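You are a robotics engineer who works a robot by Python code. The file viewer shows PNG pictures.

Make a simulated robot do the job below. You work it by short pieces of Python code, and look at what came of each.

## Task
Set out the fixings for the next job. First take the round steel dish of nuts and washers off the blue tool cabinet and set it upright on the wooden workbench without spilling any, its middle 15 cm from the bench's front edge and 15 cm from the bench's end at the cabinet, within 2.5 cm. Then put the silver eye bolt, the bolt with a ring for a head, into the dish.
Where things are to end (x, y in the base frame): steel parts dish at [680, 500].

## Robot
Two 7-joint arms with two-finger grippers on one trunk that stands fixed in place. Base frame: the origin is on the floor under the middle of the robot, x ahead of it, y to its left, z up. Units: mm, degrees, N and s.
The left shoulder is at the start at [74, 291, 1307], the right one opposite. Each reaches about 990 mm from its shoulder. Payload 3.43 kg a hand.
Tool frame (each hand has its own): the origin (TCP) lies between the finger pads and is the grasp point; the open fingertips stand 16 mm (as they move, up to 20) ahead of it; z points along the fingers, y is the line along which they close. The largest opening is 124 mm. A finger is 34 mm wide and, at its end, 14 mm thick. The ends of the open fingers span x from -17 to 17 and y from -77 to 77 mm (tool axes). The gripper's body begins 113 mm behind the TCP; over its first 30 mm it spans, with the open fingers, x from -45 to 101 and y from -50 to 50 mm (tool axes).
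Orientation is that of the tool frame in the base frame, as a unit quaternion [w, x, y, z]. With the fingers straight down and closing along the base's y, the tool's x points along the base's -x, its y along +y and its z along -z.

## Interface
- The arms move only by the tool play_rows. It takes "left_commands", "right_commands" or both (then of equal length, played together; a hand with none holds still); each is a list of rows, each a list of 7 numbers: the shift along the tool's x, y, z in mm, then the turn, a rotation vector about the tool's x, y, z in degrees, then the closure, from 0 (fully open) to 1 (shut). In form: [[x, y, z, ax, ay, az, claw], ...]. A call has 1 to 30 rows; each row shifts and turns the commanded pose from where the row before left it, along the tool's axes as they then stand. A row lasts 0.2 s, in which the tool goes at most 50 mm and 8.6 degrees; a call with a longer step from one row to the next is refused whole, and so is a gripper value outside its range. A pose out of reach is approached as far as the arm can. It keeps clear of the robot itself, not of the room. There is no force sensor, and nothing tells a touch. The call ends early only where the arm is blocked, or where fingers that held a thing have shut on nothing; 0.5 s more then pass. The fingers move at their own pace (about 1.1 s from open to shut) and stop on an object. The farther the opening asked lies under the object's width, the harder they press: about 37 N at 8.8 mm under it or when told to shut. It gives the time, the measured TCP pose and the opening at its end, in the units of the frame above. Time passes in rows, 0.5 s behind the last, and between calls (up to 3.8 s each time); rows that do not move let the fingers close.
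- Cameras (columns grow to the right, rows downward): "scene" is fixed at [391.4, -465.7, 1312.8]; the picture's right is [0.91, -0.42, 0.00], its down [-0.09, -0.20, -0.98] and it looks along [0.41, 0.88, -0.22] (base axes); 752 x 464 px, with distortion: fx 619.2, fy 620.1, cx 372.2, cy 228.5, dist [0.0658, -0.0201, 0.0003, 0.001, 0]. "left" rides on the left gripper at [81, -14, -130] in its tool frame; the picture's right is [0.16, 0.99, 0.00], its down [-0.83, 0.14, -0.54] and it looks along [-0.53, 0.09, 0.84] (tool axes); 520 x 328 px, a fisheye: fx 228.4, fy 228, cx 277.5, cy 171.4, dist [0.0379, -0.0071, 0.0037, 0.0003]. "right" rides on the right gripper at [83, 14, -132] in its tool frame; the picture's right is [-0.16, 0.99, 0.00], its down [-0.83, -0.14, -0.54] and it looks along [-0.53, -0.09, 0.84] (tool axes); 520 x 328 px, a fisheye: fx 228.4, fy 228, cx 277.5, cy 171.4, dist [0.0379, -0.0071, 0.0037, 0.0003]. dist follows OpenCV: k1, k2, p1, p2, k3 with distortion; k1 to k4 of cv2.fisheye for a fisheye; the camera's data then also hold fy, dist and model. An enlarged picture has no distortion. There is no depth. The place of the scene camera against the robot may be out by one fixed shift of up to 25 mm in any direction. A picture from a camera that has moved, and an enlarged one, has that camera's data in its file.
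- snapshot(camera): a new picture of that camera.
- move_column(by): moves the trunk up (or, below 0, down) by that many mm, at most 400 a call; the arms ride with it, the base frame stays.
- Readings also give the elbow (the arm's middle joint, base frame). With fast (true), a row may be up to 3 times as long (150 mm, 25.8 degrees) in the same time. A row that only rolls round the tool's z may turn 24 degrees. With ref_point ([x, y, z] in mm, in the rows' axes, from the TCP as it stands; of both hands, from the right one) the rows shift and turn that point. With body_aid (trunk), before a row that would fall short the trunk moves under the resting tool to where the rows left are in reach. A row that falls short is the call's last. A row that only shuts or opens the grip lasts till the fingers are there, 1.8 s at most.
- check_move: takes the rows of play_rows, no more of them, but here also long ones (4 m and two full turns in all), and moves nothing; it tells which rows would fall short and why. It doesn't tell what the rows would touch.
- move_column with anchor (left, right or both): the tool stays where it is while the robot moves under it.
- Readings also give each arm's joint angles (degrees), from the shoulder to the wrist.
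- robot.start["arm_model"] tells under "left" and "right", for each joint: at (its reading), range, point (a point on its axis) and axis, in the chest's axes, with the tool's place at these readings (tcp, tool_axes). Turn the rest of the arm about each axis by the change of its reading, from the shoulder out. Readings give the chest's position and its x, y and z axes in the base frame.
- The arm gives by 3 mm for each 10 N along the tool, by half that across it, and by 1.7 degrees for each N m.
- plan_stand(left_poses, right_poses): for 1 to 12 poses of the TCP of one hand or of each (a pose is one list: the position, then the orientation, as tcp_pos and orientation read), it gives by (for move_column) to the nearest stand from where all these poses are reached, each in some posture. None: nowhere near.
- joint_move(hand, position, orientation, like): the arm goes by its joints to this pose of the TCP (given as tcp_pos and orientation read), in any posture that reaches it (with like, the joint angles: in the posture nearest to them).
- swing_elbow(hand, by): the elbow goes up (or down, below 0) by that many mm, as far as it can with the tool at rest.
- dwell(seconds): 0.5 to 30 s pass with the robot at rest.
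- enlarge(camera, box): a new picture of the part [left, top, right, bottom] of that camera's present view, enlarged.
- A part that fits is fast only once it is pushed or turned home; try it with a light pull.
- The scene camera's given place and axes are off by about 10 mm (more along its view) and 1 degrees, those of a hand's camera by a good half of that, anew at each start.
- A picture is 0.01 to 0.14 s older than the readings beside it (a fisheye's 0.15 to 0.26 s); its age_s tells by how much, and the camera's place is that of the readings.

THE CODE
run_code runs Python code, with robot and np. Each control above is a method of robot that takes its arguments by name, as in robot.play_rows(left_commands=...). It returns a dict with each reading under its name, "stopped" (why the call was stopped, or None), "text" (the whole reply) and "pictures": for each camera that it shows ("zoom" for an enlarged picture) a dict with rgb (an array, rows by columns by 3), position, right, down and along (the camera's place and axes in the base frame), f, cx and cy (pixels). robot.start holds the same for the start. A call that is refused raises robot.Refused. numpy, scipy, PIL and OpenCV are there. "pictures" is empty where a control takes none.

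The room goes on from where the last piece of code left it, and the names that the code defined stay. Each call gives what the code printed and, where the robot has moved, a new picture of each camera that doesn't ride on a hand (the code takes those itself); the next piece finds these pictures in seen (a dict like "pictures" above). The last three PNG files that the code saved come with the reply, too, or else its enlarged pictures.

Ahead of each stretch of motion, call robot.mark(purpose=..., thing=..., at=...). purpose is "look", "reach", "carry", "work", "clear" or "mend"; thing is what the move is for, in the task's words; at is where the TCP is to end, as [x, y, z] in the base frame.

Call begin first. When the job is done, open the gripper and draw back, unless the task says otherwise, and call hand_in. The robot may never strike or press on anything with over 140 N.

Request:
begin()

```text
The code runs in /workdir/runs/start0.
clock: 0.0
left_tcp_pos: [464.9, 536.3, 1266.9]
left_orientation: [0.0, -0.001, 1.0, -0.001]
left_width: 124.1
left_joint angles: [12.0, 135.8, 19.5, 96.7, -82.8, 43.5, 113.7]
left_elbow: [173.6, 552.7, 1574.9]
right_tcp_pos: [353.7, 32.9, 1323.3]
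right_orientation: [0.001, 0.001, 1.0, 0.0]
right_width: 123.5
right_joint angles: [169.6, 0.0, -87.5, 98.1, -81.9, 52.6, -166.7]
right_elbow: [305.2, -260.7, 1616.1]
trunk travel left (down, up): [-462.0, 129.0]
chest position: [56.0, 0.8, 1314.7]
chest axes: [[0.8945, 0.0003, -0.4471], [-0.0004, 1.0, 0.0], [0.4471, 0.0002, 0.8945]]
at 0 s; pictures: scene
```

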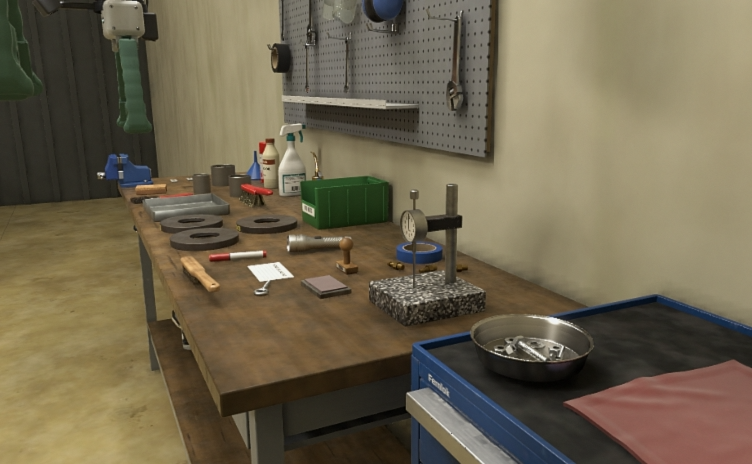

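```python
from PIL import Image
import json
print(robot.start.keys())
print(robot.start['text'])
print(robot.start['arm_model'])
P=robot.start['pictures']['scene']
print({k:v for k,v in P.items() if k!='rgb'})
def save(p,name,scale=1):
    im=Image.fromarray(np.array(p['rgb']).astype(np.uint8))
    if scale!=1: im=im.resize((int(im.width*scale),int(im.height*scale)),Image.LANCZOS)
    im.save(name)
L0=robot.snapshot(camera='left')['pictures']['left']
R0=robot.snapshot(camera='right')['pictures']['right']
print({k:v for k,v in L0.items() if k!='rgb'})
print({k:v for k,v in R0.items() if k!='rgb'})
save(P,'scene.png',2);save(L0,'l0.png',2);save(R0,'r0.png',2)
```

```text
dict_keys(['stopped', 'text', 'clock', 'left_tcp_pos', 'left_orientation', 'left_width', 'left_joint angles', 'left_elbow', 'right_tcp_pos', 'right_orientation', 'right_width', 'right_joint angles', 'right_elbow', 'trunk travel left (down, up)', 'chest position', 'chest axes', 'pictures', 'arm_model'])
clock: 0.0
left_tcp_pos: [464.9, 536.3, 1266.9]
left_orientation: [0.0, -0.001, 1.0, -0.001]
left_width: 124.1
left_joint angles: [12.0, 135.8, 19.5, 96.7, -82.8, 43.5, 113.7]
left_elbow: [173.6, 552.7, 1574.9]
right_tcp_pos: [353.7, 32.9, 1323.3]
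right_orientation: [0.001, 0.001, 1.0, 0.0]
right_width: 123.5
right_joint angles: [169.6, 0.0, -87.5, 98.1, -81.9, 52.6, -166.7]
right_elbow: [305.2, -260.7, 1616.1]
trunk travel left (down, up): [-462.0, 129.0]
chest position: [56.0, 0.8, 1314.7]
chest axes: [[0.8945, 0.0003, -0.4471], [-0.0004, 1.0, 0.0], [0.4471, 0.0002, 0.8945]]
{'left': {'at': [12.0, 135.79, 19.53, 96.66, -82.75, 43.47, 113.7], 'range': [[-66.0, 170.0], [-23.0, 147.0], [-147.0, 147.0], [2.0, 144.0], [-84.0, 84.0], [-115.0, 115.0], [-172.0, 172.0]], 'point': [[20.0, 216.1, 0.0], [20.0, 291.0, 0.0], [2.8, 371.5, 80.9], [-9.3, 551.6, 283.4], [232.4, 485.3, 400.8], [278.3, 535.9, 358.6], [302.9, 535.9, 309.4]], 'axis': [[0.0, -1.0, 0.0], [0.9781, 0.0, 0.208], [0.1491, -0.6973, -0.7011], [0.4636, 0.6755, -0.5733], [0.0468, -0.6648, -0.7455], [-0.8192, 0.4015, -0.4095], [-0.447, 0.0003, 0.8945]], 'slides': [False, False, False, False, False, False, False], 'tcp': [387.8, 535.8, 139.4], 'tool_axes': [[-0.8945, -0.0005, -0.447], [-0.0003, 1.0, -0.0005], [0.447, -0.0003, -0.8945]]}, 'right': {'at': [169.6, -0.02, -87.52, 98.06, -81.88, 52.57, -166.72], 'range': [[-66.0, 170.0], [-23.0, 147.0], [-147.0, 147.0], [2.0, 144.0], [-84.0, 84.0], [-115.0, 115.0], [-172.0, 172.0]], 'point': [[20.0, -216.0, 0.0], [20.0, -291.0, 0.0], [40.8, -290.9, 113.5], [88.1, -258.8, 378.7], [75.1, 17.7, 374.2], [152.4, 32.3, 358.4], [177.1, 32.3, 309.2]], 'axis': [[0.0, -1.0, 0.0], [0.9836, 0.0, -0.1806], [0.1806, 0.0003, 0.9836], [-0.9826, -0.0432, 0.1804], [0.1728, 0.1403, 0.9749], [-0.2055, 0.9732, -0.1036], [0.4482, -0.0005, -0.8939]], 'slides': [False, False, False, False, False, False, False], 'tcp': [262.3, 32.2, 139.3], 'tool_axes': [[-0.8939, -0.0005, -0.4482], [-0.0002, 1.0, -0.0007], [0.4482, -0.0005, -0.8939]]}}
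{'position': array([ 391.4, -465.7, 1312.8]), 'right': array([ 0.9059, -0.4235,  0.    ]), 'down': array([-0.0916, -0.1959, -0.9763]), 'along': array([ 0.4135,  0.8845, -0.2163]), 'f': 619.2, 'cx': 372.2, 'cy': 228.5, 'fy': 620.1, 'dist': array([ 0.0658, -0.0201,  0.0003,  0.001 ,  0.    ]), 'model': 'radial', 'age_s': 0.041}
{'position': array([ 383.6,  520.2, 1396.9]), 'right': array([-0.1671,  0.9859,  0.0013]), 'down': array([0.8305, 0.1401, 0.539 ]), 'along': array([ 0.5313,  0.0912, -0.8423]), 'f': 228.4, 'cx': 277.5, 'cy': 171.4, 'fy': 228.0, 'dist': array([ 0.0379, -0.0071,  0.0037,  0.0003]), 'model': 'fisheye', 'age_s': 0.222}
{'position': array([ 270.7,   46.1, 1455.4]), 'right': array([1.661e-01, 9.861e-01, 4.000e-04]), 'down': array([ 0.8294, -0.14  ,  0.5409]), 'along': array([ 0.5334, -0.0895, -0.8411]), 'f': 228.4, 'cx': 277.5, 'cy': 171.4, 'fy': 228.0, 'dist': array([ 0.0379, -0.0071,  0.0037,  0.0003]), 'model': 'fisheye', 'age_s': 0.2}
at 0 s; pictures: scene.png, l0.png, r0.png
```

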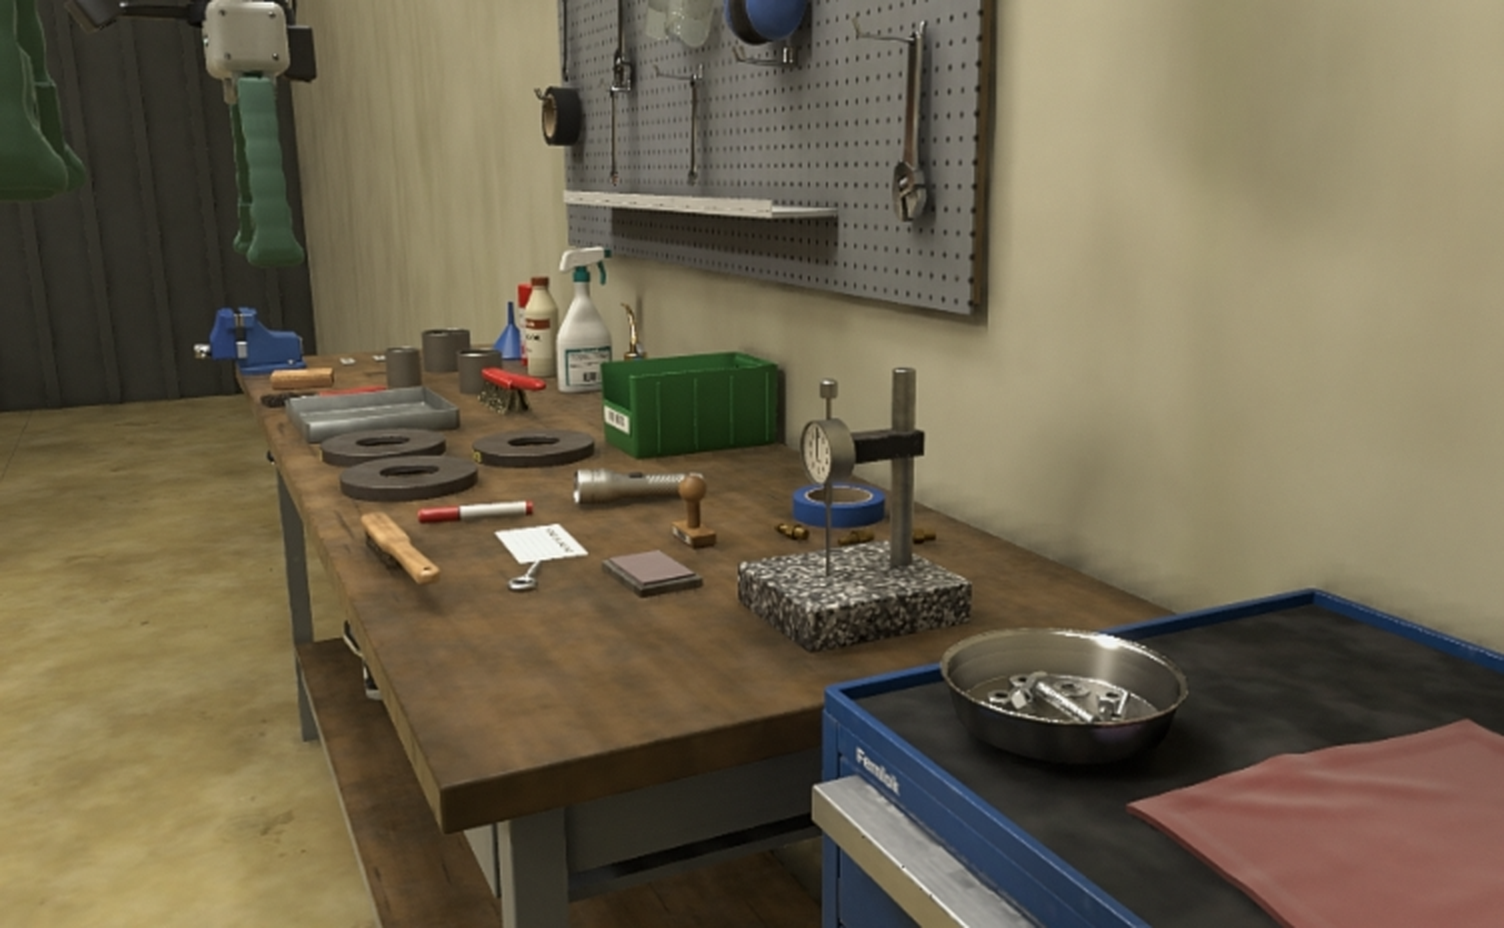

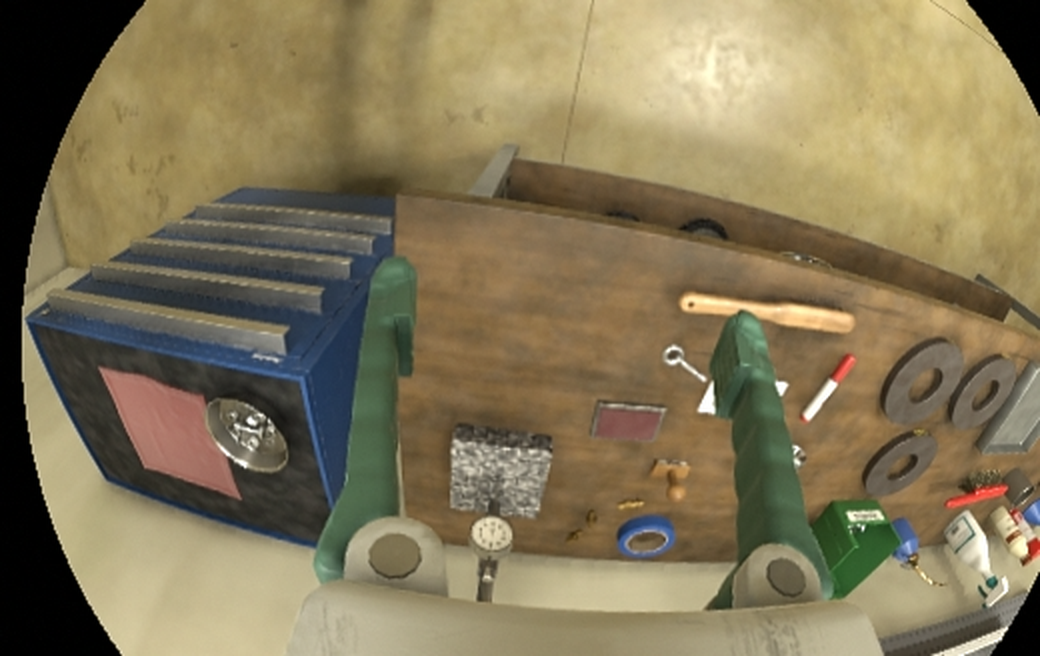

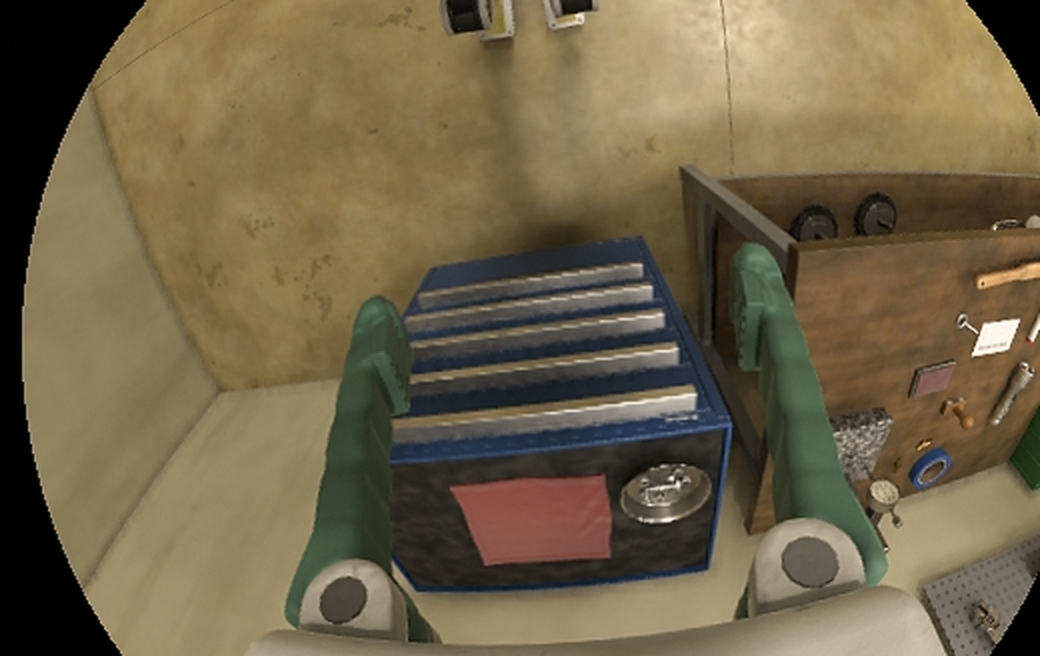

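```python
import cv2
from scipy.spatial.transform import Rotation as Rot
from scipy.optimize import least_squares
def zoom(cam,box):
    r=robot.enlarge(camera=cam,box=box); return r['pictures']['zoom']
def info(p): return {k:v for k,v in p.items() if k!='rgb'}
Zs=zoom('scene',[460,295,610,395]); print(info(Zs),np.array(Zs['rgb']).shape)
Zl=zoom('left',[85,185,165,250]); print(info(Zl),np.array(Zl['rgb']).shape)
Zr=zoom('right',[295,215,375,275]); print(info(Zr),np.array(Zr['rgb']).shape)
save(Zs,'zs.png');save(Zl,'zl.png');save(Zr,'zr.png')
```

```text
{'position': array([ 391.4, -465.7, 1312.8]), 'right': array([ 0.9059, -0.4235,  0.    ]), 'down': array([-0.0916, -0.1959, -0.9763]), 'along': array([ 0.4135,  0.8845, -0.2163]), 'f': 2854.6, 'cx': -367.2, 'cy': -302.9, 'age_s': 0.041} (459, 752, 3)
{'position': array([ 383.6,  520.2, 1396.9]), 'right': array([-0.1671,  0.9859,  0.0013]), 'down': array([0.8305, 0.1401, 0.539 ]), 'along': array([ 0.5313,  0.0912, -0.8423]), 'f': 862.5, 'cx': 978.5, 'cy': 31.9, 'age_s': 0.222} (520, 520, 3)
{'position': array([ 270.7,   46.1, 1455.4]), 'right': array([1.661e-01, 9.861e-01, 4.000e-04]), 'down': array([ 0.8294, -0.14  ,  0.5409]), 'along': array([ 0.5334, -0.0895, -0.8411]), 'f': 1281.0, 'cx': -99.7, 'cy': -194.0, 'age_s': 0.2} (520, 520, 3)
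at 0 s; pictures: zs.png, zl.png, zr.png
```

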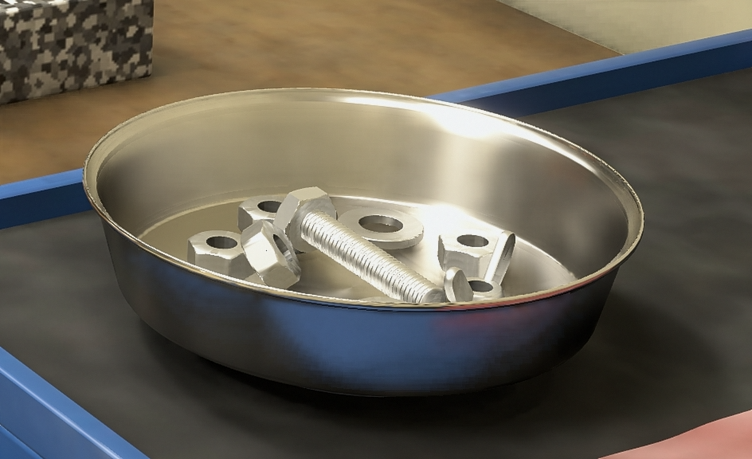

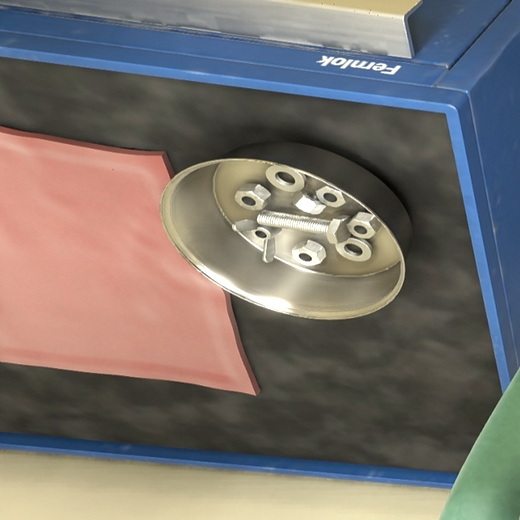

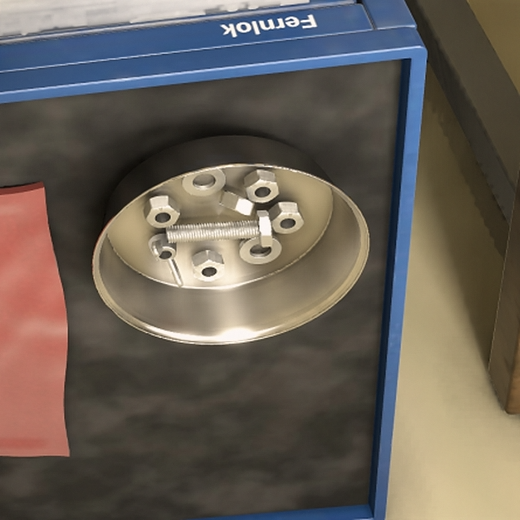

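```python
Es=zoom('scene',[225,250,315,310]); print(info(Es),np.array(Es['rgb']).shape)
El=zoom('left',[315,155,375,215]); print(info(El),np.array(El['rgb']).shape)
Er=zoom('right',[460,140,520,200]); print(info(Er),np.array(Er['rgb']).shape)
save(Es,'zs.png');save(El,'zl.png');save(Er,'zr.png')
```

```text
{'position': array([ 391.4, -465.7, 1312.8]), 'right': array([ 0.9059, -0.4235,  0.    ]), 'down': array([-0.0916, -0.1959, -0.9763]), 'along': array([ 0.4135,  0.8845, -0.2163]), 'f': 4749.8, 'cx': 1157.9, 'cy': -164.3, 'age_s': 0.041} (459, 752, 3)
{'position': array([ 383.6,  520.2, 1396.9]), 'right': array([-0.1671,  0.9859,  0.0013]), 'down': array([0.8305, 0.1401, 0.539 ]), 'along': array([ 0.5313,  0.0912, -0.8423]), 'f': 1786.7, 'cx': -296.3, 'cy': 145.0, 'age_s': 0.222} (520, 520, 3)
{'position': array([ 270.7,   46.1, 1455.4]), 'right': array([1.661e-01, 9.861e-01, 4.000e-04]), 'down': array([ 0.8294, -0.14  ,  0.5409]), 'along': array([ 0.5334, -0.0895, -0.8411]), 'f': 781.1, 'cx': -776.5, 'cy': 267.5, 'age_s': 0.2} (520, 520, 3)
at 0 s; pictures: zs.png, zl.png, zr.png
```

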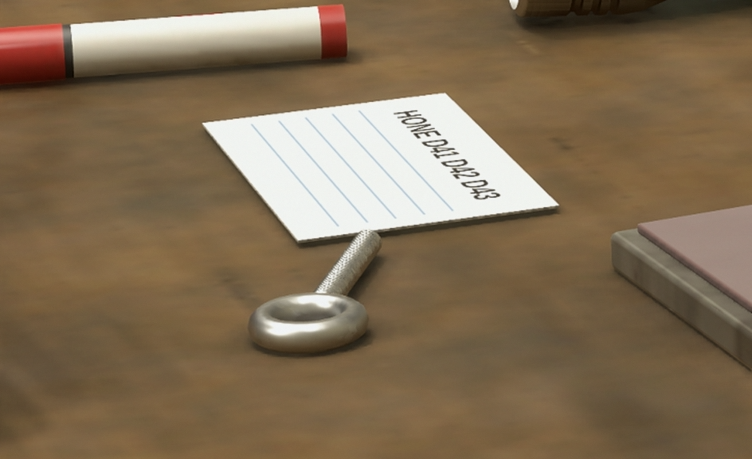

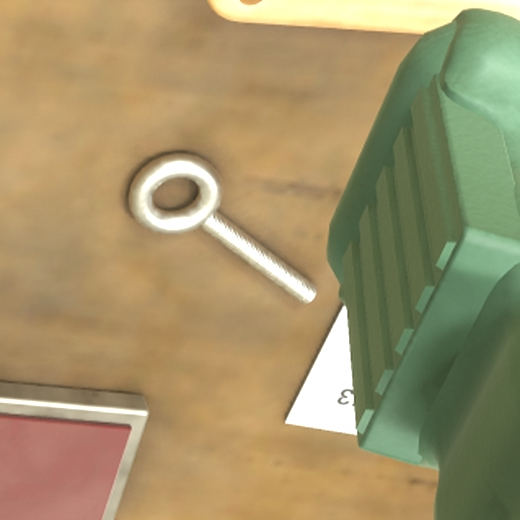

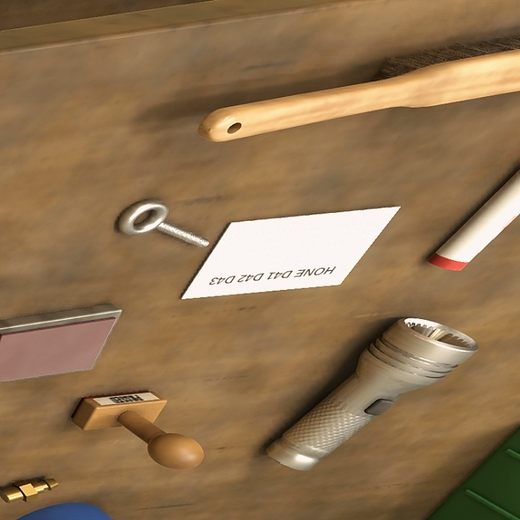

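```python
def ray(p,u,v):
    f=p['f'];fy=p.get('fy',f)
    K=np.array([[f,0,p['cx']],[0,fy,p['cy']],[0,0,1.]])
    pt=np.array([[[u,v]]],float)
    if p.get('model')=='fisheye':
        x,y=cv2.fisheye.undistortPoints(pt,K,np.array(p['dist'],float))[0,0]
    elif p.get('model')=='radial':
        x,y=cv2.undistortPoints(pt,K,np.array(p['dist'],float))[0,0]
    else:
        x,y=(u-p['cx'])/f,(v-p['cy'])/fy
    d=x*np.array(p['right'])+y*np.array(p['down'])+np.array(p['along'])
    return np.array(p['position'],float),d/np.linalg.norm(d)
def proj(p,X):
    X=np.atleast_2d(np.array(X,float))-np.array(p['position'])
    c=np.stack([X@np.array(p['right']),X@np.array(p['down']),X@np.array(p['along'])],1)
    f=p['f'];fy=p.get('fy',f)
    K=np.array([[f,0,p['cx']],[0,fy,p['cy']],[0,0,1.]])
    if p.get('model')=='fisheye':
        return cv2.fisheye.projectPoints(c[None],np.zeros(3),np.zeros(3),K,np.array(p['dist'],float))[0][0]
    if p.get('model')=='radial':
        return cv2.projectPoints(c,np.zeros(3),np.zeros(3),K,np.array(p['dist'],float))[0][:,0]
    return np.stack([c[:,0]/c[:,2]*f+p['cx'],c[:,1]/c[:,2]*fy+p['cy']],1)
def tri(rs):
    A=np.zeros((3,3));b=np.zeros(3)
    for o,d in rs:
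        M=np.eye(3)-np.outer(d,d);A+=M;b+=M@o
    X=np.linalg.solve(A,b)
    return X.round(1),[round(float(np.linalg.norm(np.cross(X-o,d))),1) for o,d in rs]
def onz(p,u,v,z):
    o,d=ray(p,u,v); return (o+d*(z-o[2])/d[2]).round(1)
print('ring',tri([ray(Es,308,317),ray(El,175,192),ray(Er,143,217)]))
print('tip',tri([ray(Es,369,240),ray(El,312,296),ray(Er,208,244)]))
print('card near-right',tri([ray(Es,558,206),ray(El,286,423),ray(Er,181,298)]))
print('cab corner',tri([ray(P,413,343.5),ray(Zl,468,93),ray(Zr,426,46)]))
Bs=zoom('scene',[190,360,310,440]); Bl=zoom('left',[170,70,230,130]); Br=zoom('right',[370,95,430,155])
save(Bs,'zs.png');save(Bl,'zl.png');save(Br,'zr.png')
```

```text
ring (array([694.1, 729.4, 906.5]), [7.6, 8.0, 4.3])
tip (array([728.3, 790.2, 907.2]), [6.8, 8.4, 3.4])
card near-right (array([787.8, 801.8, 904.4]), [8.1, 8.8, 4.9])
cab corner (array([779.3, 245.9, 957.1]), [13.8, 15.2, 5.3])
at 0 s; pictures: zs.png, zl.png, zr.png
```

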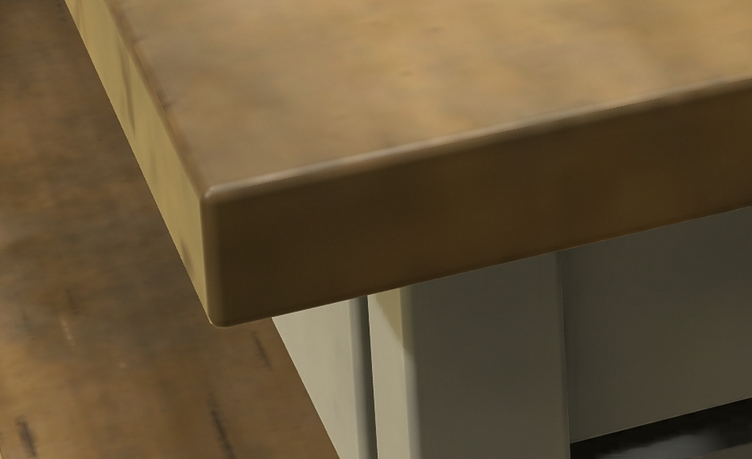

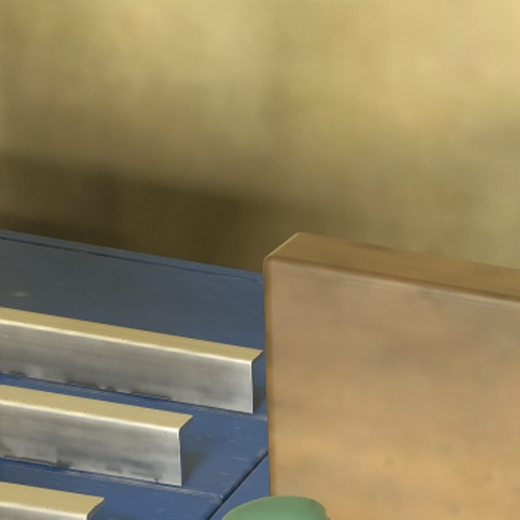

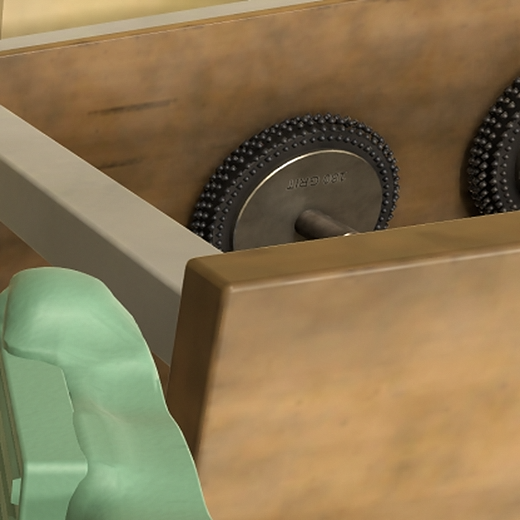

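```python
print('bench corner',tri([ray(Bs,208,193),ray(Bl,267,259),ray(Br,230,289)]))
print('bench corner LR',tri([ray(Bl,267,259),ray(Br,230,289)]))
print('bench corner low',tri([ray(Bs,217,326),ray(Bl,299,233),ray(Br,189,260)]))
Cs=zoom('scene',[395,280,752,464]); Cl=zoom('left',[30,160,180,290]); Cr=zoom('right',[220,185,380,300])
save(Cs,'zs.png',2);save(Cl,'zl.png',2);save(Cr,'zr.png',2)
for p in (Cs,Cl,Cr): print(p['f'],p['cx'],p['cy'],np.array(p['rgb']).shape)
```

```text
bench corner (array([537. , 359.3, 891.2]), [5.0, 4.2, 2.7])
bench corner LR (array([536.4, 359.1, 886. ]), [1.9, 1.9])
bench corner low (array([537. , 358.7, 855.5]), [5.1, 4.0, 2.9])
1335.3 -48.5 -46.7 (459, 752, 3)
233.8 501.3 18.4 (520, 520, 3)
635.8 180.7 27.8 (520, 520, 3)
at 0 s; pictures: zs.png, zl.png, zr.png
```

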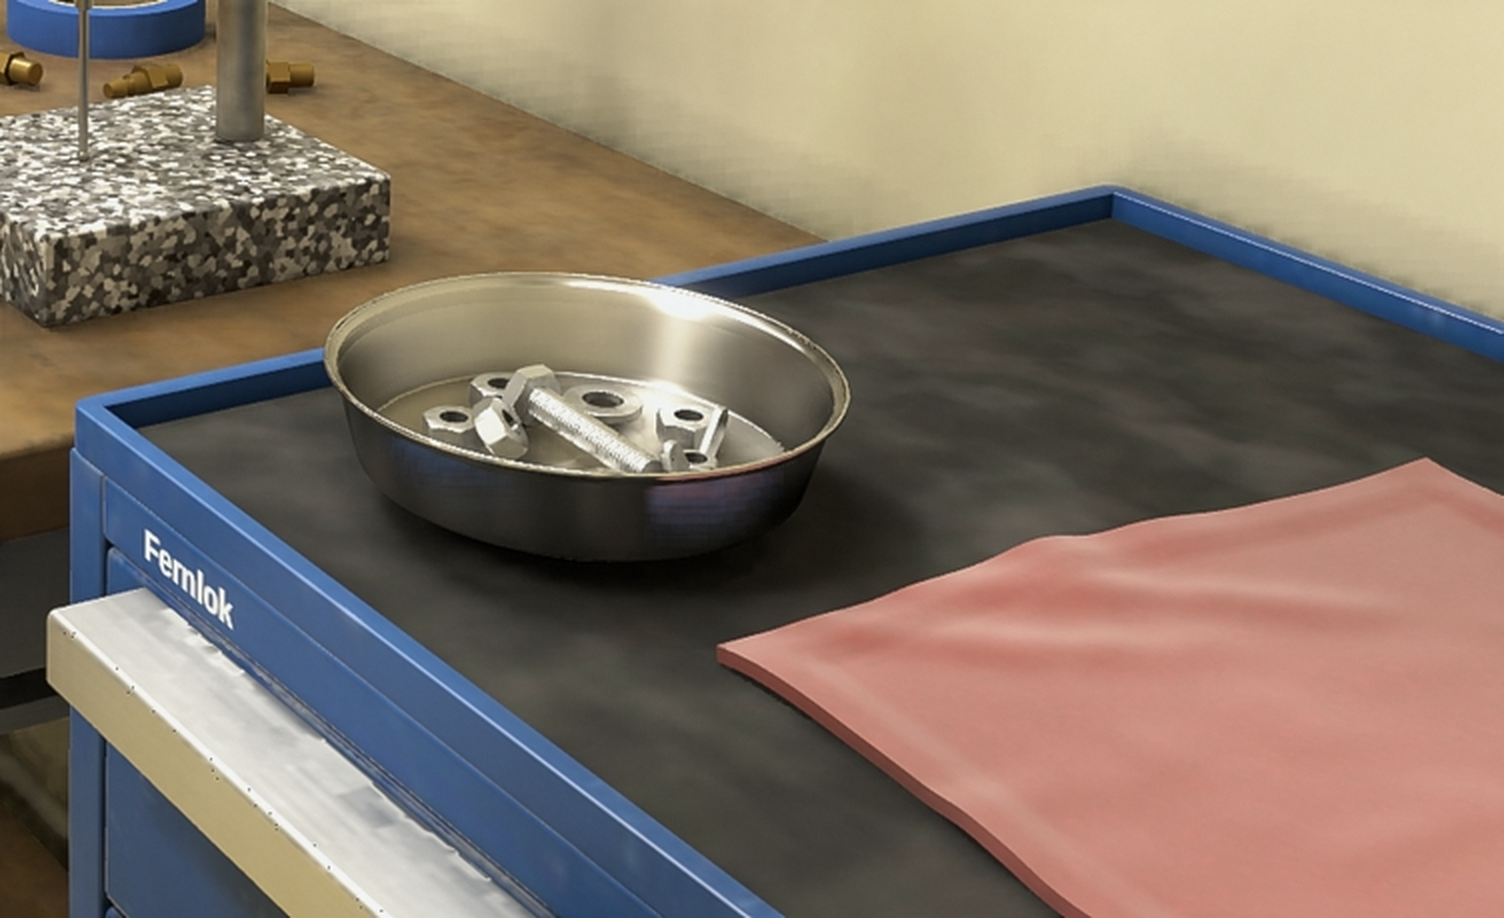

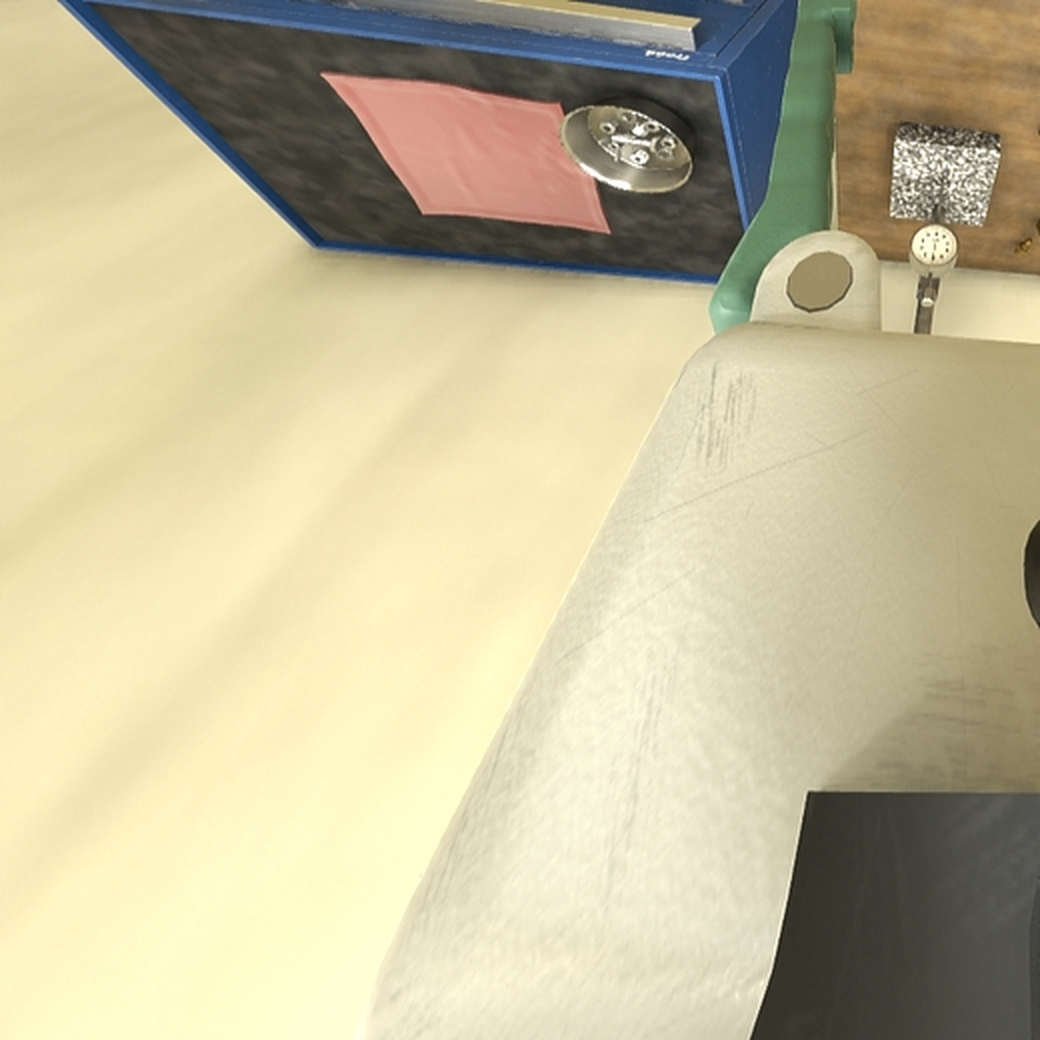

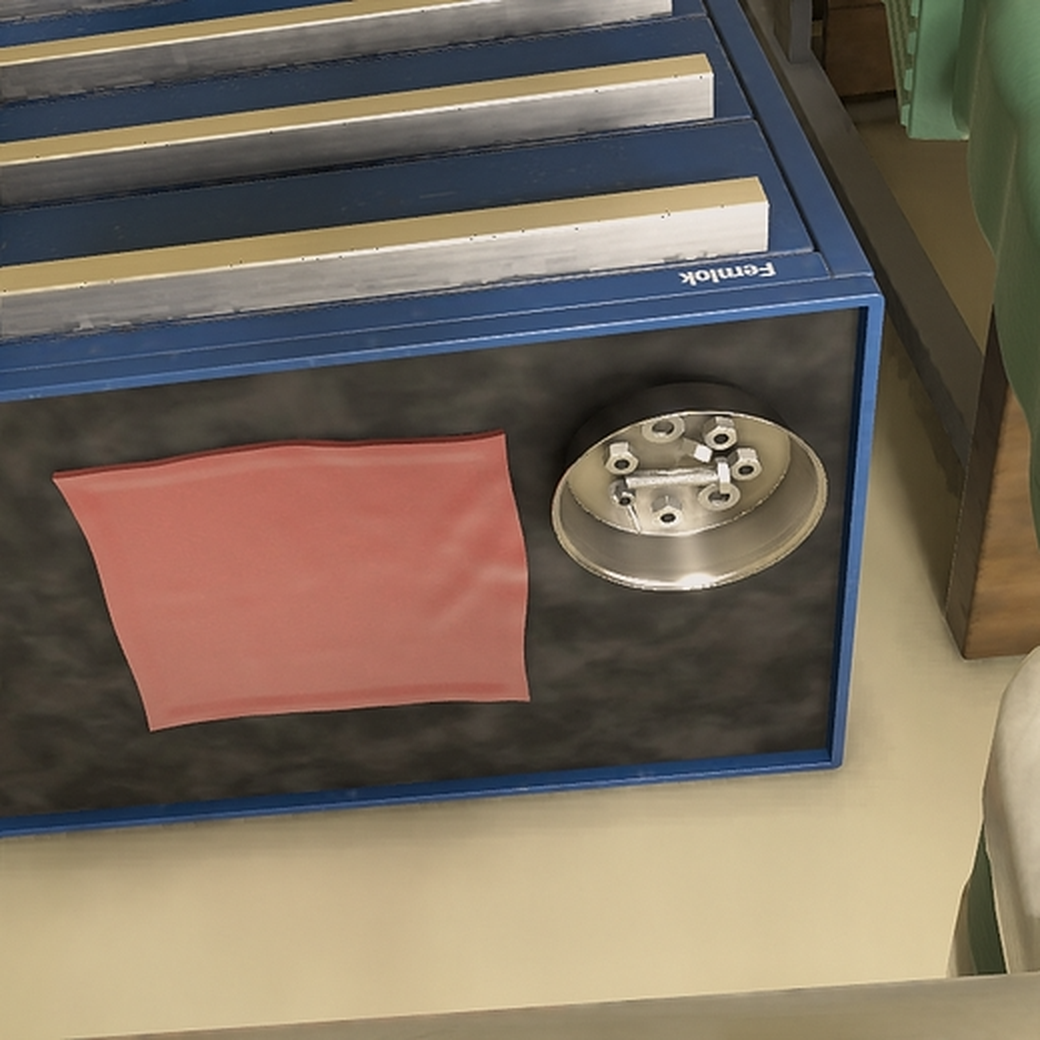

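```python
Fs=zoom('scene',[0,0,230,150]); Gs=zoom('scene',[160,210,500,340]); Gl=zoom('left',[215,130,440,300])
save(Fs,'zs.png',2);save(Gs,'zl.png',2);save(Gl,'zr.png',2)
st=robot.start
for h in ('left','right'):
    t=np.array(st[h+'_tcp_pos'])
    print(h,2*proj(Fs,[t+[0,-70,-16],t+[0,70,-16],t+[17,-70,-16],t+[-17,-70,-16]]))
```

```text
left [[868.30886495 824.8607605 ]
 [820.25043126 790.0589581 ]
 [947.07688078 822.62018431]
 [788.25482871 827.13791787]]
right [[  53.65467687  605.04768032]
 [ 162.56634357  590.0992376 ]
 [ 254.5053555   603.92939378]
 [-155.09092241  606.20992381]]
at 0 s; pictures: zs.png, zl.png, zr.png
```

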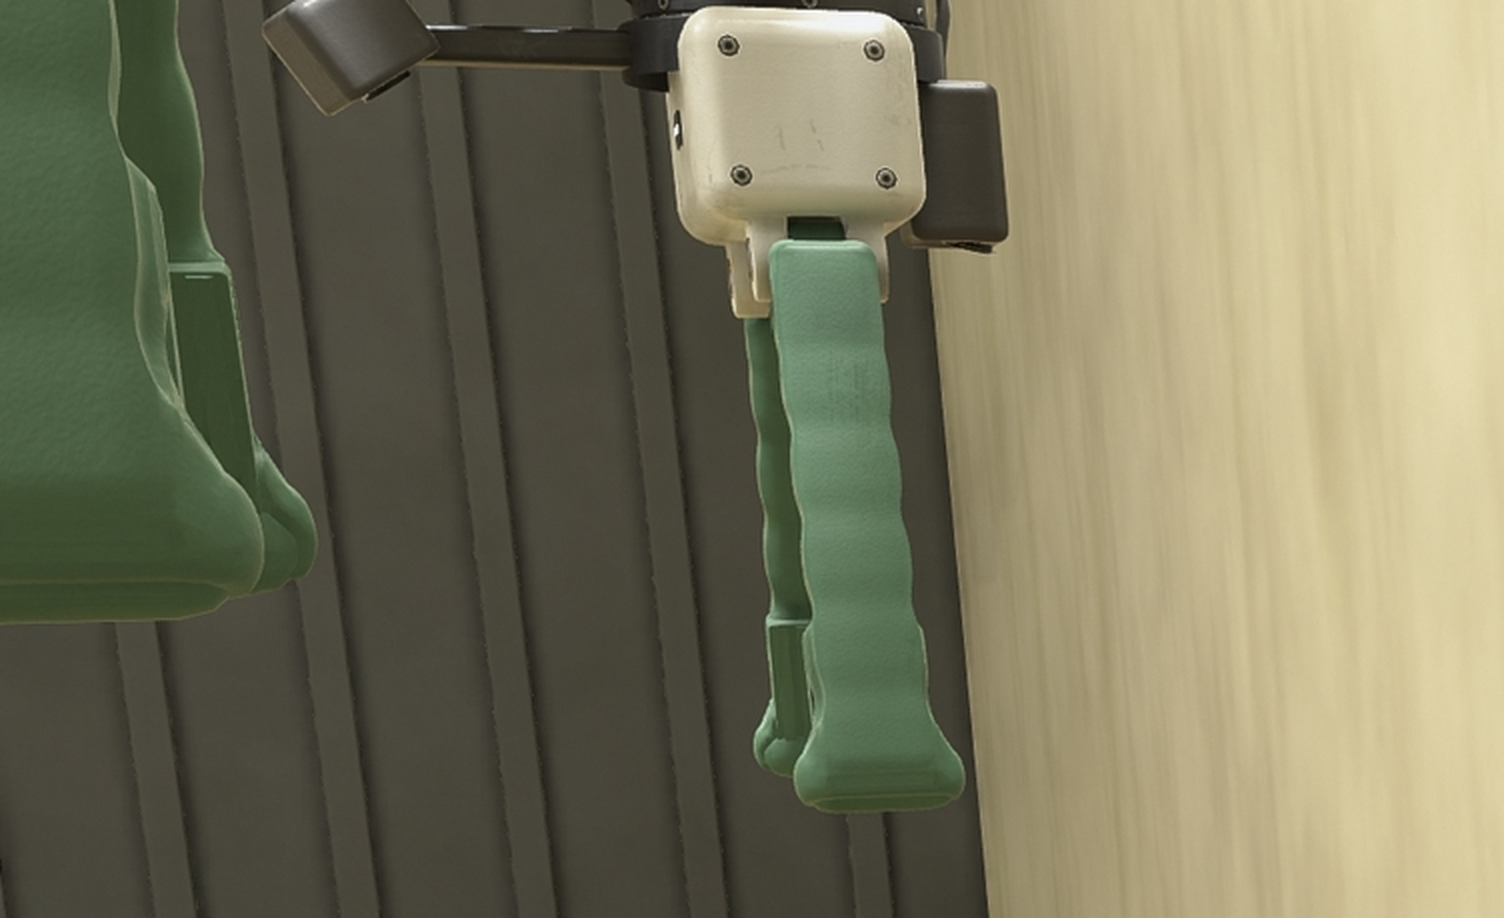

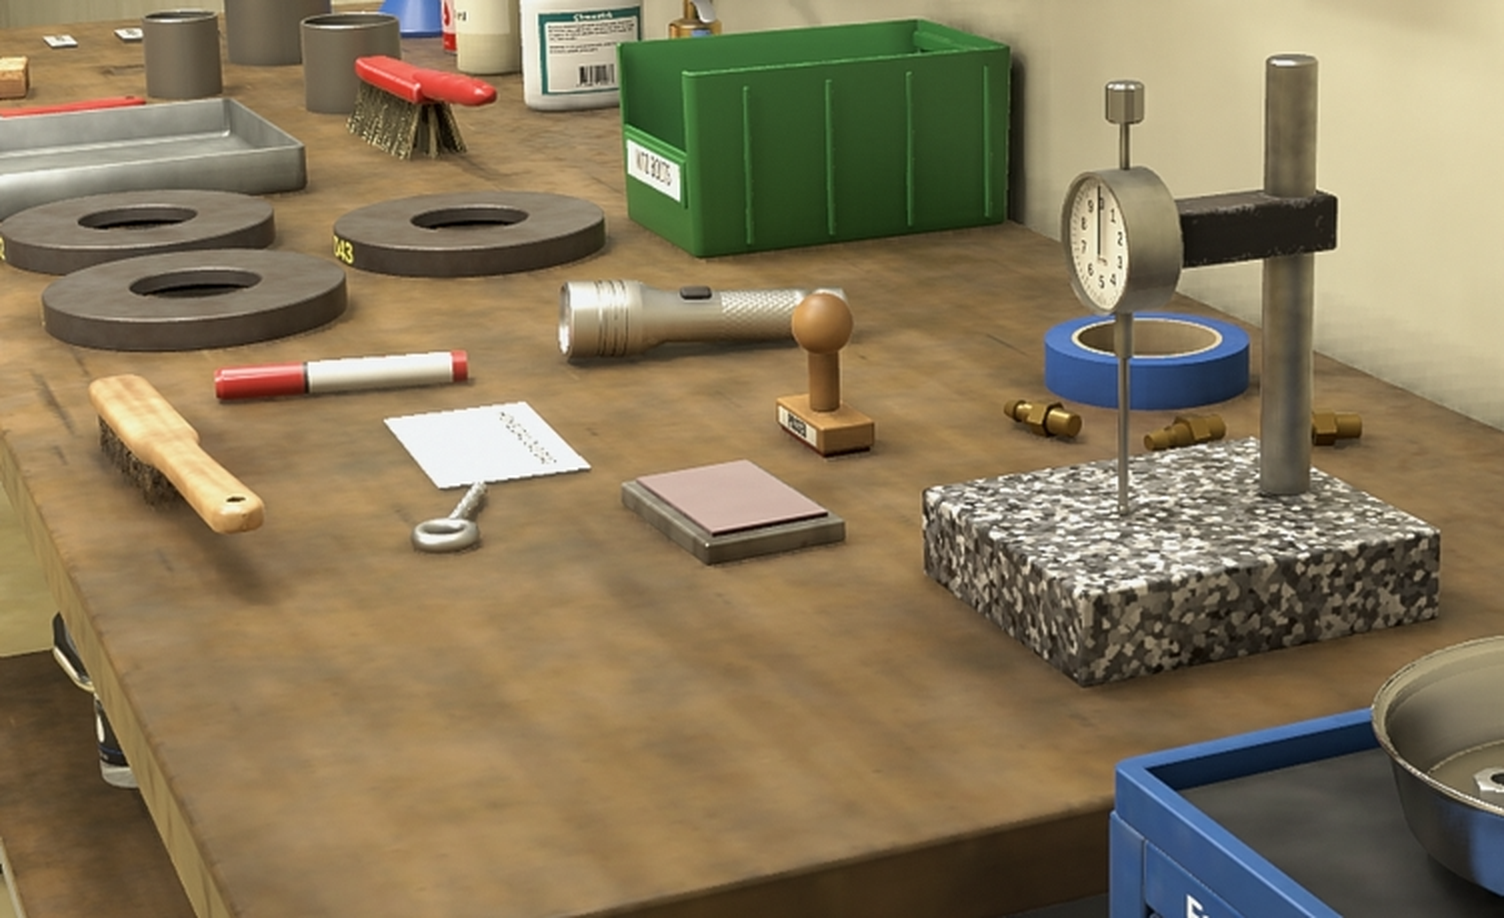

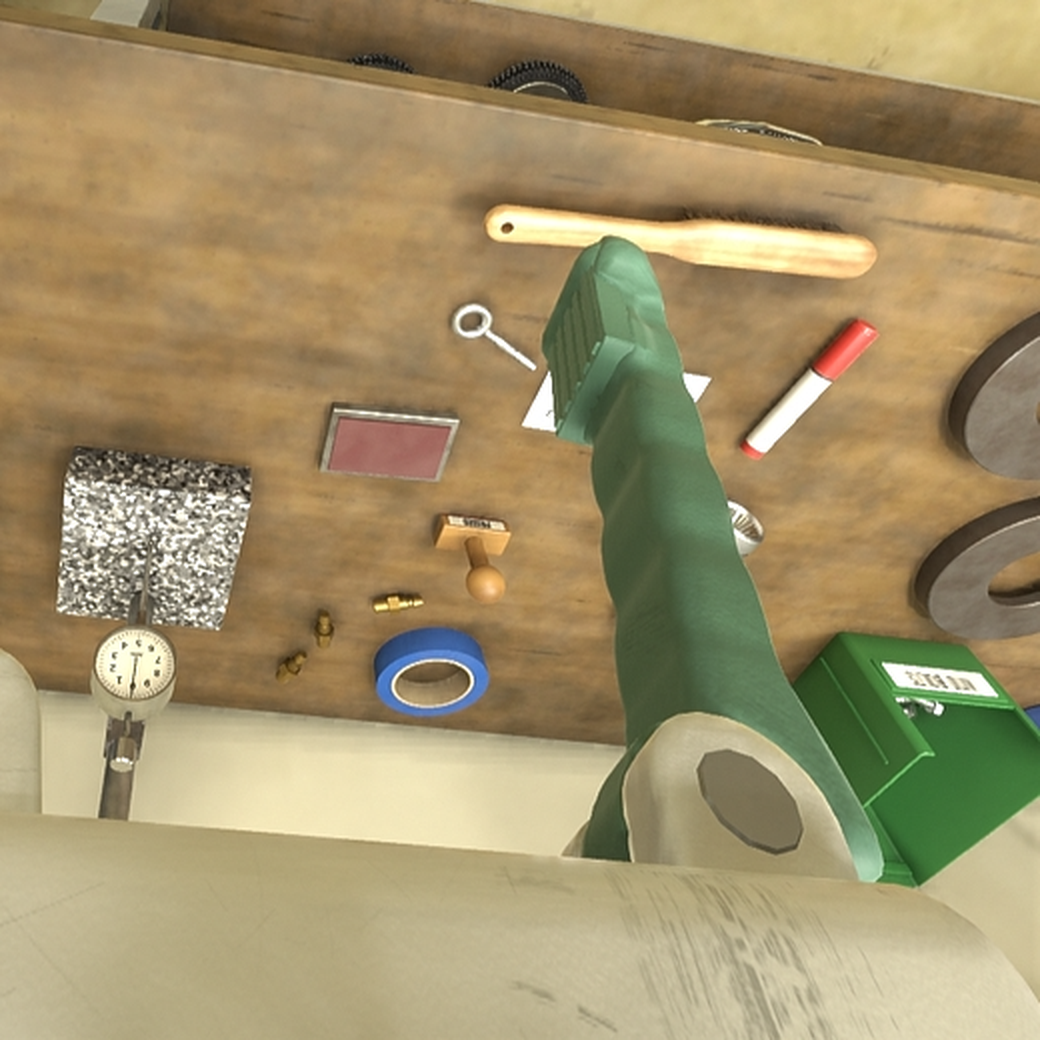

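```python
for p in (P,Zs,Es,Bs,Cs,Fs,Gs): p['cam']='scene'
for p in (L0,Zl,El,Bl,Cl,Gl): p['cam']='left'
for p in (R0,Zr,Er,Br,Cr): p['cam']='right'
def h(p,u,v): return (p,u/2-0.25,v/2-0.25)
obs={
'ring':[(Es,308,319),(El,175,192),(Er,143,217)],
'tip':[(Es,369,240),(El,312,296),(Er,208,244)],
'cNR':[(Es,558,206),(El,286,423),(Er,181,298)],
'cFL':[(Es,203,123),h(Gl,712,377),(Er,400,206)],
'cFR':[(Es,445,93),(Er,340,284)],
'cNL':[(Es,299,242),(Er,231,222)],
'bhole':[h(Gs,235,499),h(Gl,507,228),(Er,234,128)],
'ball':[h(Gs,822,322),h(Gl,485,583),(Er,177,451)],
'bc':[(Bs,208,193),(Bl,267,259),(Br,230,289)],
'bcl':[(Bs,217,326),(Bl,299,233),(Br,189,260)],
'cl1':[h(Cs,718,646),(Zl,162,153),h(Cr,505,434)],
'cl2':[h(Cs,1427,458),(Zl,256,394),h(Cr,529,701)],
'cl3':[h(Cl,321,74),h(Cr,53,477)],
'cl4':[h(Cl,423,214),h(Cr,150,731)],
'cabin':[h(Cs,104,405),h(Cr,868,307)],
'cabback':[h(Cs,1112,219),h(Cr,828,749)],
'handle':[h(Cs,52,611),(Zl,404,14),h(Cr,767,201)],
'nA':[(Zs,222,241),(Zl,331,198),(Zr,263,190)],
'nB':[(Zs,270,206),(Zl,360,229),(Zr,287,220)],
'wa':[(Zs,380,223),(Zl,353,250),(Zr,258,250)],
'nC':[(Zs,472,240),(Zl,306,257),(Zr,208,271)],
'bin':[h(Gs,697,257),h(Gl,838,632)],
'gr1':[h(Gs,1084,686),h(Gl,76,447)],
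'gr2':[h(Gs,1440,531),h(Gl,56,612)],
}
cams=['scene','left','right']
def corr(p,c):
    i=cams.index(p['cam']); d=c[6*i:6*i+6]
    M=np.stack([p['right'],p['down'],p['along']],1)
    M=Rot.from_matrix(M).as_matrix()
    q=dict(p); q['position']=np.array(p['position'])+M@d[:3]
    M2=M@Rot.from_rotvec(np.radians(d[3:])).as_matrix()
    q['right'],q['down'],q['along']=M2.T
    return q
tl=np.array(st['left_tcp_pos']);tr=np.array(st['right_tcp_pos'])
known=[(h(Fs,881,803),tl+[0,-70,-16],2.0),(h(Fs,262,597),tr+[17.5,-70,-16],2.5)]
def bundle(usecorner=False,extra=None):
    names=list(obs)
    X0=np.array([tri([ray(*o) for o in obs[n]])[0] for n in names])
    def res(x):
        c=x[:18];X=dict(zip(names,x[18:].reshape(-1,3)));r=[]
        cache={}
        def cp(p):
            if id(p) not in cache: cache[id(p)]=corr(p,c)
            return cache[id(p)]
        for n in names:
            for p,u,v in obs[n]:
                o,d=ray(cp(p),u,v); e=X[n]-o
                r+=list(np.cross(e,d)/np.hypot(0.4,0.001*np.linalg.norm(e)))
        for (p,u,v),Y,s in known:
            o,d=ray(cp(p),u,v); r+=list(np.cross(Y-o,d)/s)
        r+=list(c[:3]/10)+list(c[3:6]/0.7)
        for i in (1,2): r+=list(c[6*i:6*i+3]/3.5)+list(c[6*i+3:6*i+6]/0.4)
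        zb=X['bc'][2]+1
        for n,dz in (('cNR',0.7),('cFL',0.7),('cFR',0.7),('cNL',0.7),('bin',0),('gr1',0)): r.append((X[n][2]-dz-zb)/1.5)
        zc=np.mean([X[n][2] for n in ('cl1','cl2','cl3','cl4')])
        for n in ('cl1','cl2','cl3','cl4'): r.append((X[n][2]-zc)/1.5)
        if usecorner: r+=list((X['bc'][:2]-[531,351])/1.5)
        if extra: r+=extra(c,X)
        return np.array(r)
    s=least_squares(res,np.r_[np.zeros(18),X0.ravel()],loss='soft_l1')
    print('cost',s.cost); print(s.x[:18].reshape(3,6).round(2))
    X=dict(zip(names,s.x[18:].reshape(-1,3)))
    for n in names: print(n,X[n].round(1),tri([ray(corr(p,s.x[:18]),u,v) for p,u,v in obs[n]])[1])
    return s.x[:18],X
C,X=bundle()
C2,X2=bundle(True)
```

```text
cost 13.797490459359556
[[-7.73 -3.49  6.26 -0.9   0.08  0.81]
 [-0.19  0.43 -9.2  -0.05 -0.16 -0.06]
 [ 0.37  2.37 -0.42  0.22  0.13 -0.59]]
ring [692.4 735.4 896.8] [0.6, 0.3, 0.3]
tip [727.2 797.5 897.1] [0.7, 0.6, 1.3]
cNR [788.1 810.2 893.5] [0.3, 0.6, 0.5]
cFL [715.5 939.8 893.5] [0.6, 0.8, 0.4]
cFR [792.3 936.8 893.7] [0.1, 0.1]
cNL [711.2 812.4 893.5] [0.2, 0.2]
bhole [596.6 720.  933.7] [0.3, 0.3, 0.2]
ball [911.2 803.5 954.8] [0.7, 0.6, 0.5]
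bc [531.4 356.3 891.9] [0.6, 0.1, 0.6]
bcl [531.3 355.7 856.1] [0.7, 0.5, 0.2]
cl1 [853.1  35.4 957.4] [0.4, 1.1, 0.7]
cl2 [1121.8   25.9  958.4] [0.2, 0.3, 0.4]
cl3 [ 850.4 -231.8  957.6] [0.3, 0.3]
cl4 [1119.3 -240.7  958.2] [0.2, 0.2]
cabin [779.4 234.1 962.5] [0.1, 0.1]
cabback [1229.5  233.9  949.9] [0.5, 0.5]
handle [737.2 192.9 918.8] [1.4, 0.8, 0.6]
nA [856.1 154.8 974.6] [0.3, 0.4, 0.7]
nB [883.1 168.  974.8] [0.3, 0.5, 0.8]
wa [912.6 153.5 969.3] [0.4, 0.5, 0.6]
nC [919.7 123.2 974.6] [0.2, 0.2, 0.3]
bin [ 995.3 1212.9  893.3] [0.2, 0.2]
gr1 [874.1 449.6 892.8] [0.2, 0.2]
gr2 [1042.   447.1  931.6] [0.2, 0.2]
cost 14.736941781804305
[[-8.23 -4.22  6.19 -0.94  0.13  0.76]
 [-3.92 -0.03 -8.64 -0.03 -0.32 -0.05]
 [-1.17  2.75 -0.2   0.2   0.   -0.57]]
ring [691.5 728.7 898.7] [0.5, 0.3, 0.4]
tip [726.1 790.3 899. ] [0.7, 0.6, 1.2]
cNR [786.5 802.7 895.6] [0.3, 0.6, 0.5]
cFL [714.3 931.3 895.5] [0.6, 0.7, 0.5]
cFR [790.6 928.1 895.7] [0.1, 0.1]
cNL [710.  804.8 895.6] [0.2, 0.2]
bhole [596.2 713.7 935.3] [0.4, 0.3, 0.2]
ball [908.8 796.  956.5] [0.7, 0.7, 0.5]
bc [530.9 351.8 893.9] [0.6, 0.2, 0.5]
bcl [530.8 351.3 858.4] [0.6, 0.5, 0.2]
cl1 [850.5  32.2 960. ] [0.4, 1.1, 0.8]
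cl2 [1117.6   22.5  961.2] [0.2, 0.2, 0.5]
cl3 [ 847.4 -233.8  960.7] [0.3, 0.3]
cl4 [1115.  -243.   961.2] [0.2, 0.2]
cabin [777.6 230.1 964.6] [0.1, 0.1]
cabback [1224.6  229.1  952.7] [0.5, 0.5]
handle [735.5 189.  921.1] [1.4, 0.8, 0.6]
nA [853.7 151.  976.8] [0.3, 0.4, 0.7]
nB [880.6 164.2 977. ] [0.3, 0.5, 0.8]
wa [909.9 149.7 971.6] [0.4, 0.5, 0.6]
nC [916.9 119.6 976.9] [0.2, 0.2, 0.4]
bin [ 992.  1201.2  895.3] [0.1, 0.1]
gr1 [871.9 444.2 895. ] [0.2, 0.2]
gr2 [1038.8  441.6  933.8] [0.1, 0.1]
at 0 s; pictures: none, as the robot has not moved
```

```python
rimpts=[(Zs,[(83,178),(103,137),(160,107),(230,92),(300,88),(400,94),(500,114),(580,148),(630,187),(644,220),(630,255),(580,285),(500,303),(420,308),(330,302),(240,285),(160,256),(105,218)]),
(Zl,[(160,206),(175,176),(225,158),(280,164),(340,189),(390,230),(405,268),(385,305),(330,319),(270,308),(210,278),(172,240)]),
(Zr,[(92,265),(110,222),(160,183),(220,164),(280,165),(340,188),(369,235),(350,285),(300,324),(220,343),(150,333),(105,302)])]
def fitrim(c,pts,x0=(890,130,1000,80)):
    def res(x):
        r=[]
        for p,L in pts:
            q=corr(p,c)
            for u,v in L:
                o,d=ray(q,u,v);Y=o+d*(x[2]-o[2])/d[2]; r.append(np.hypot(*(Y[:2]-x[:2]))-x[3])
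        return r
    s=least_squares(res,x0,loss='soft_l1');print(s.x.round(1),np.std(s.fun).round(2));return s.x
D1=fitrim(C,rimpts);D2=fitrim(C2,rimpts)
def circ(cx,cy,z,r,n=120):
    a=np.linspace(0,2*np.pi,n);return np.stack([cx+r*np.cos(a),cy+r*np.sin(a),z+0*a],1)
def overlay(p,curves,name,c=None,scale=2):
    q=corr(p,c) if c is not None else p
    im=cv2.resize(np.array(p['rgb']).astype(np.uint8),None,fx=scale,fy=scale,interpolation=cv2.INTER_CUBIC)
    cols=[(255,0,0),(0,255,0),(0,255,255),(255,0,255),(255,255,0)]
    for i,cu in enumerate(curves):
        for u,v in proj(q,cu): cv2.circle(im,(int((u+.5)*scale),int((v+.5)*scale)),1,cols[i%5],-1)
    Image.fromarray(im).save(name)
x,y,z,r=D2
cur=[circ(x,y,z,r),circ(x,y,z-36,r-11),circ(x,y,z-42,r-25)]
overlay(Zs,cur,'zs.png',C2);overlay(Zl,cur,'zl.png',C2);overlay(Zr,cur,'zr.png',C2)
```

```text
[884.3 131.7 994.2  75.8] 0.55
[881.7 128.  996.4  75.5] 0.52
at 0 s; pictures: zs.png, zl.png, zr.png
```

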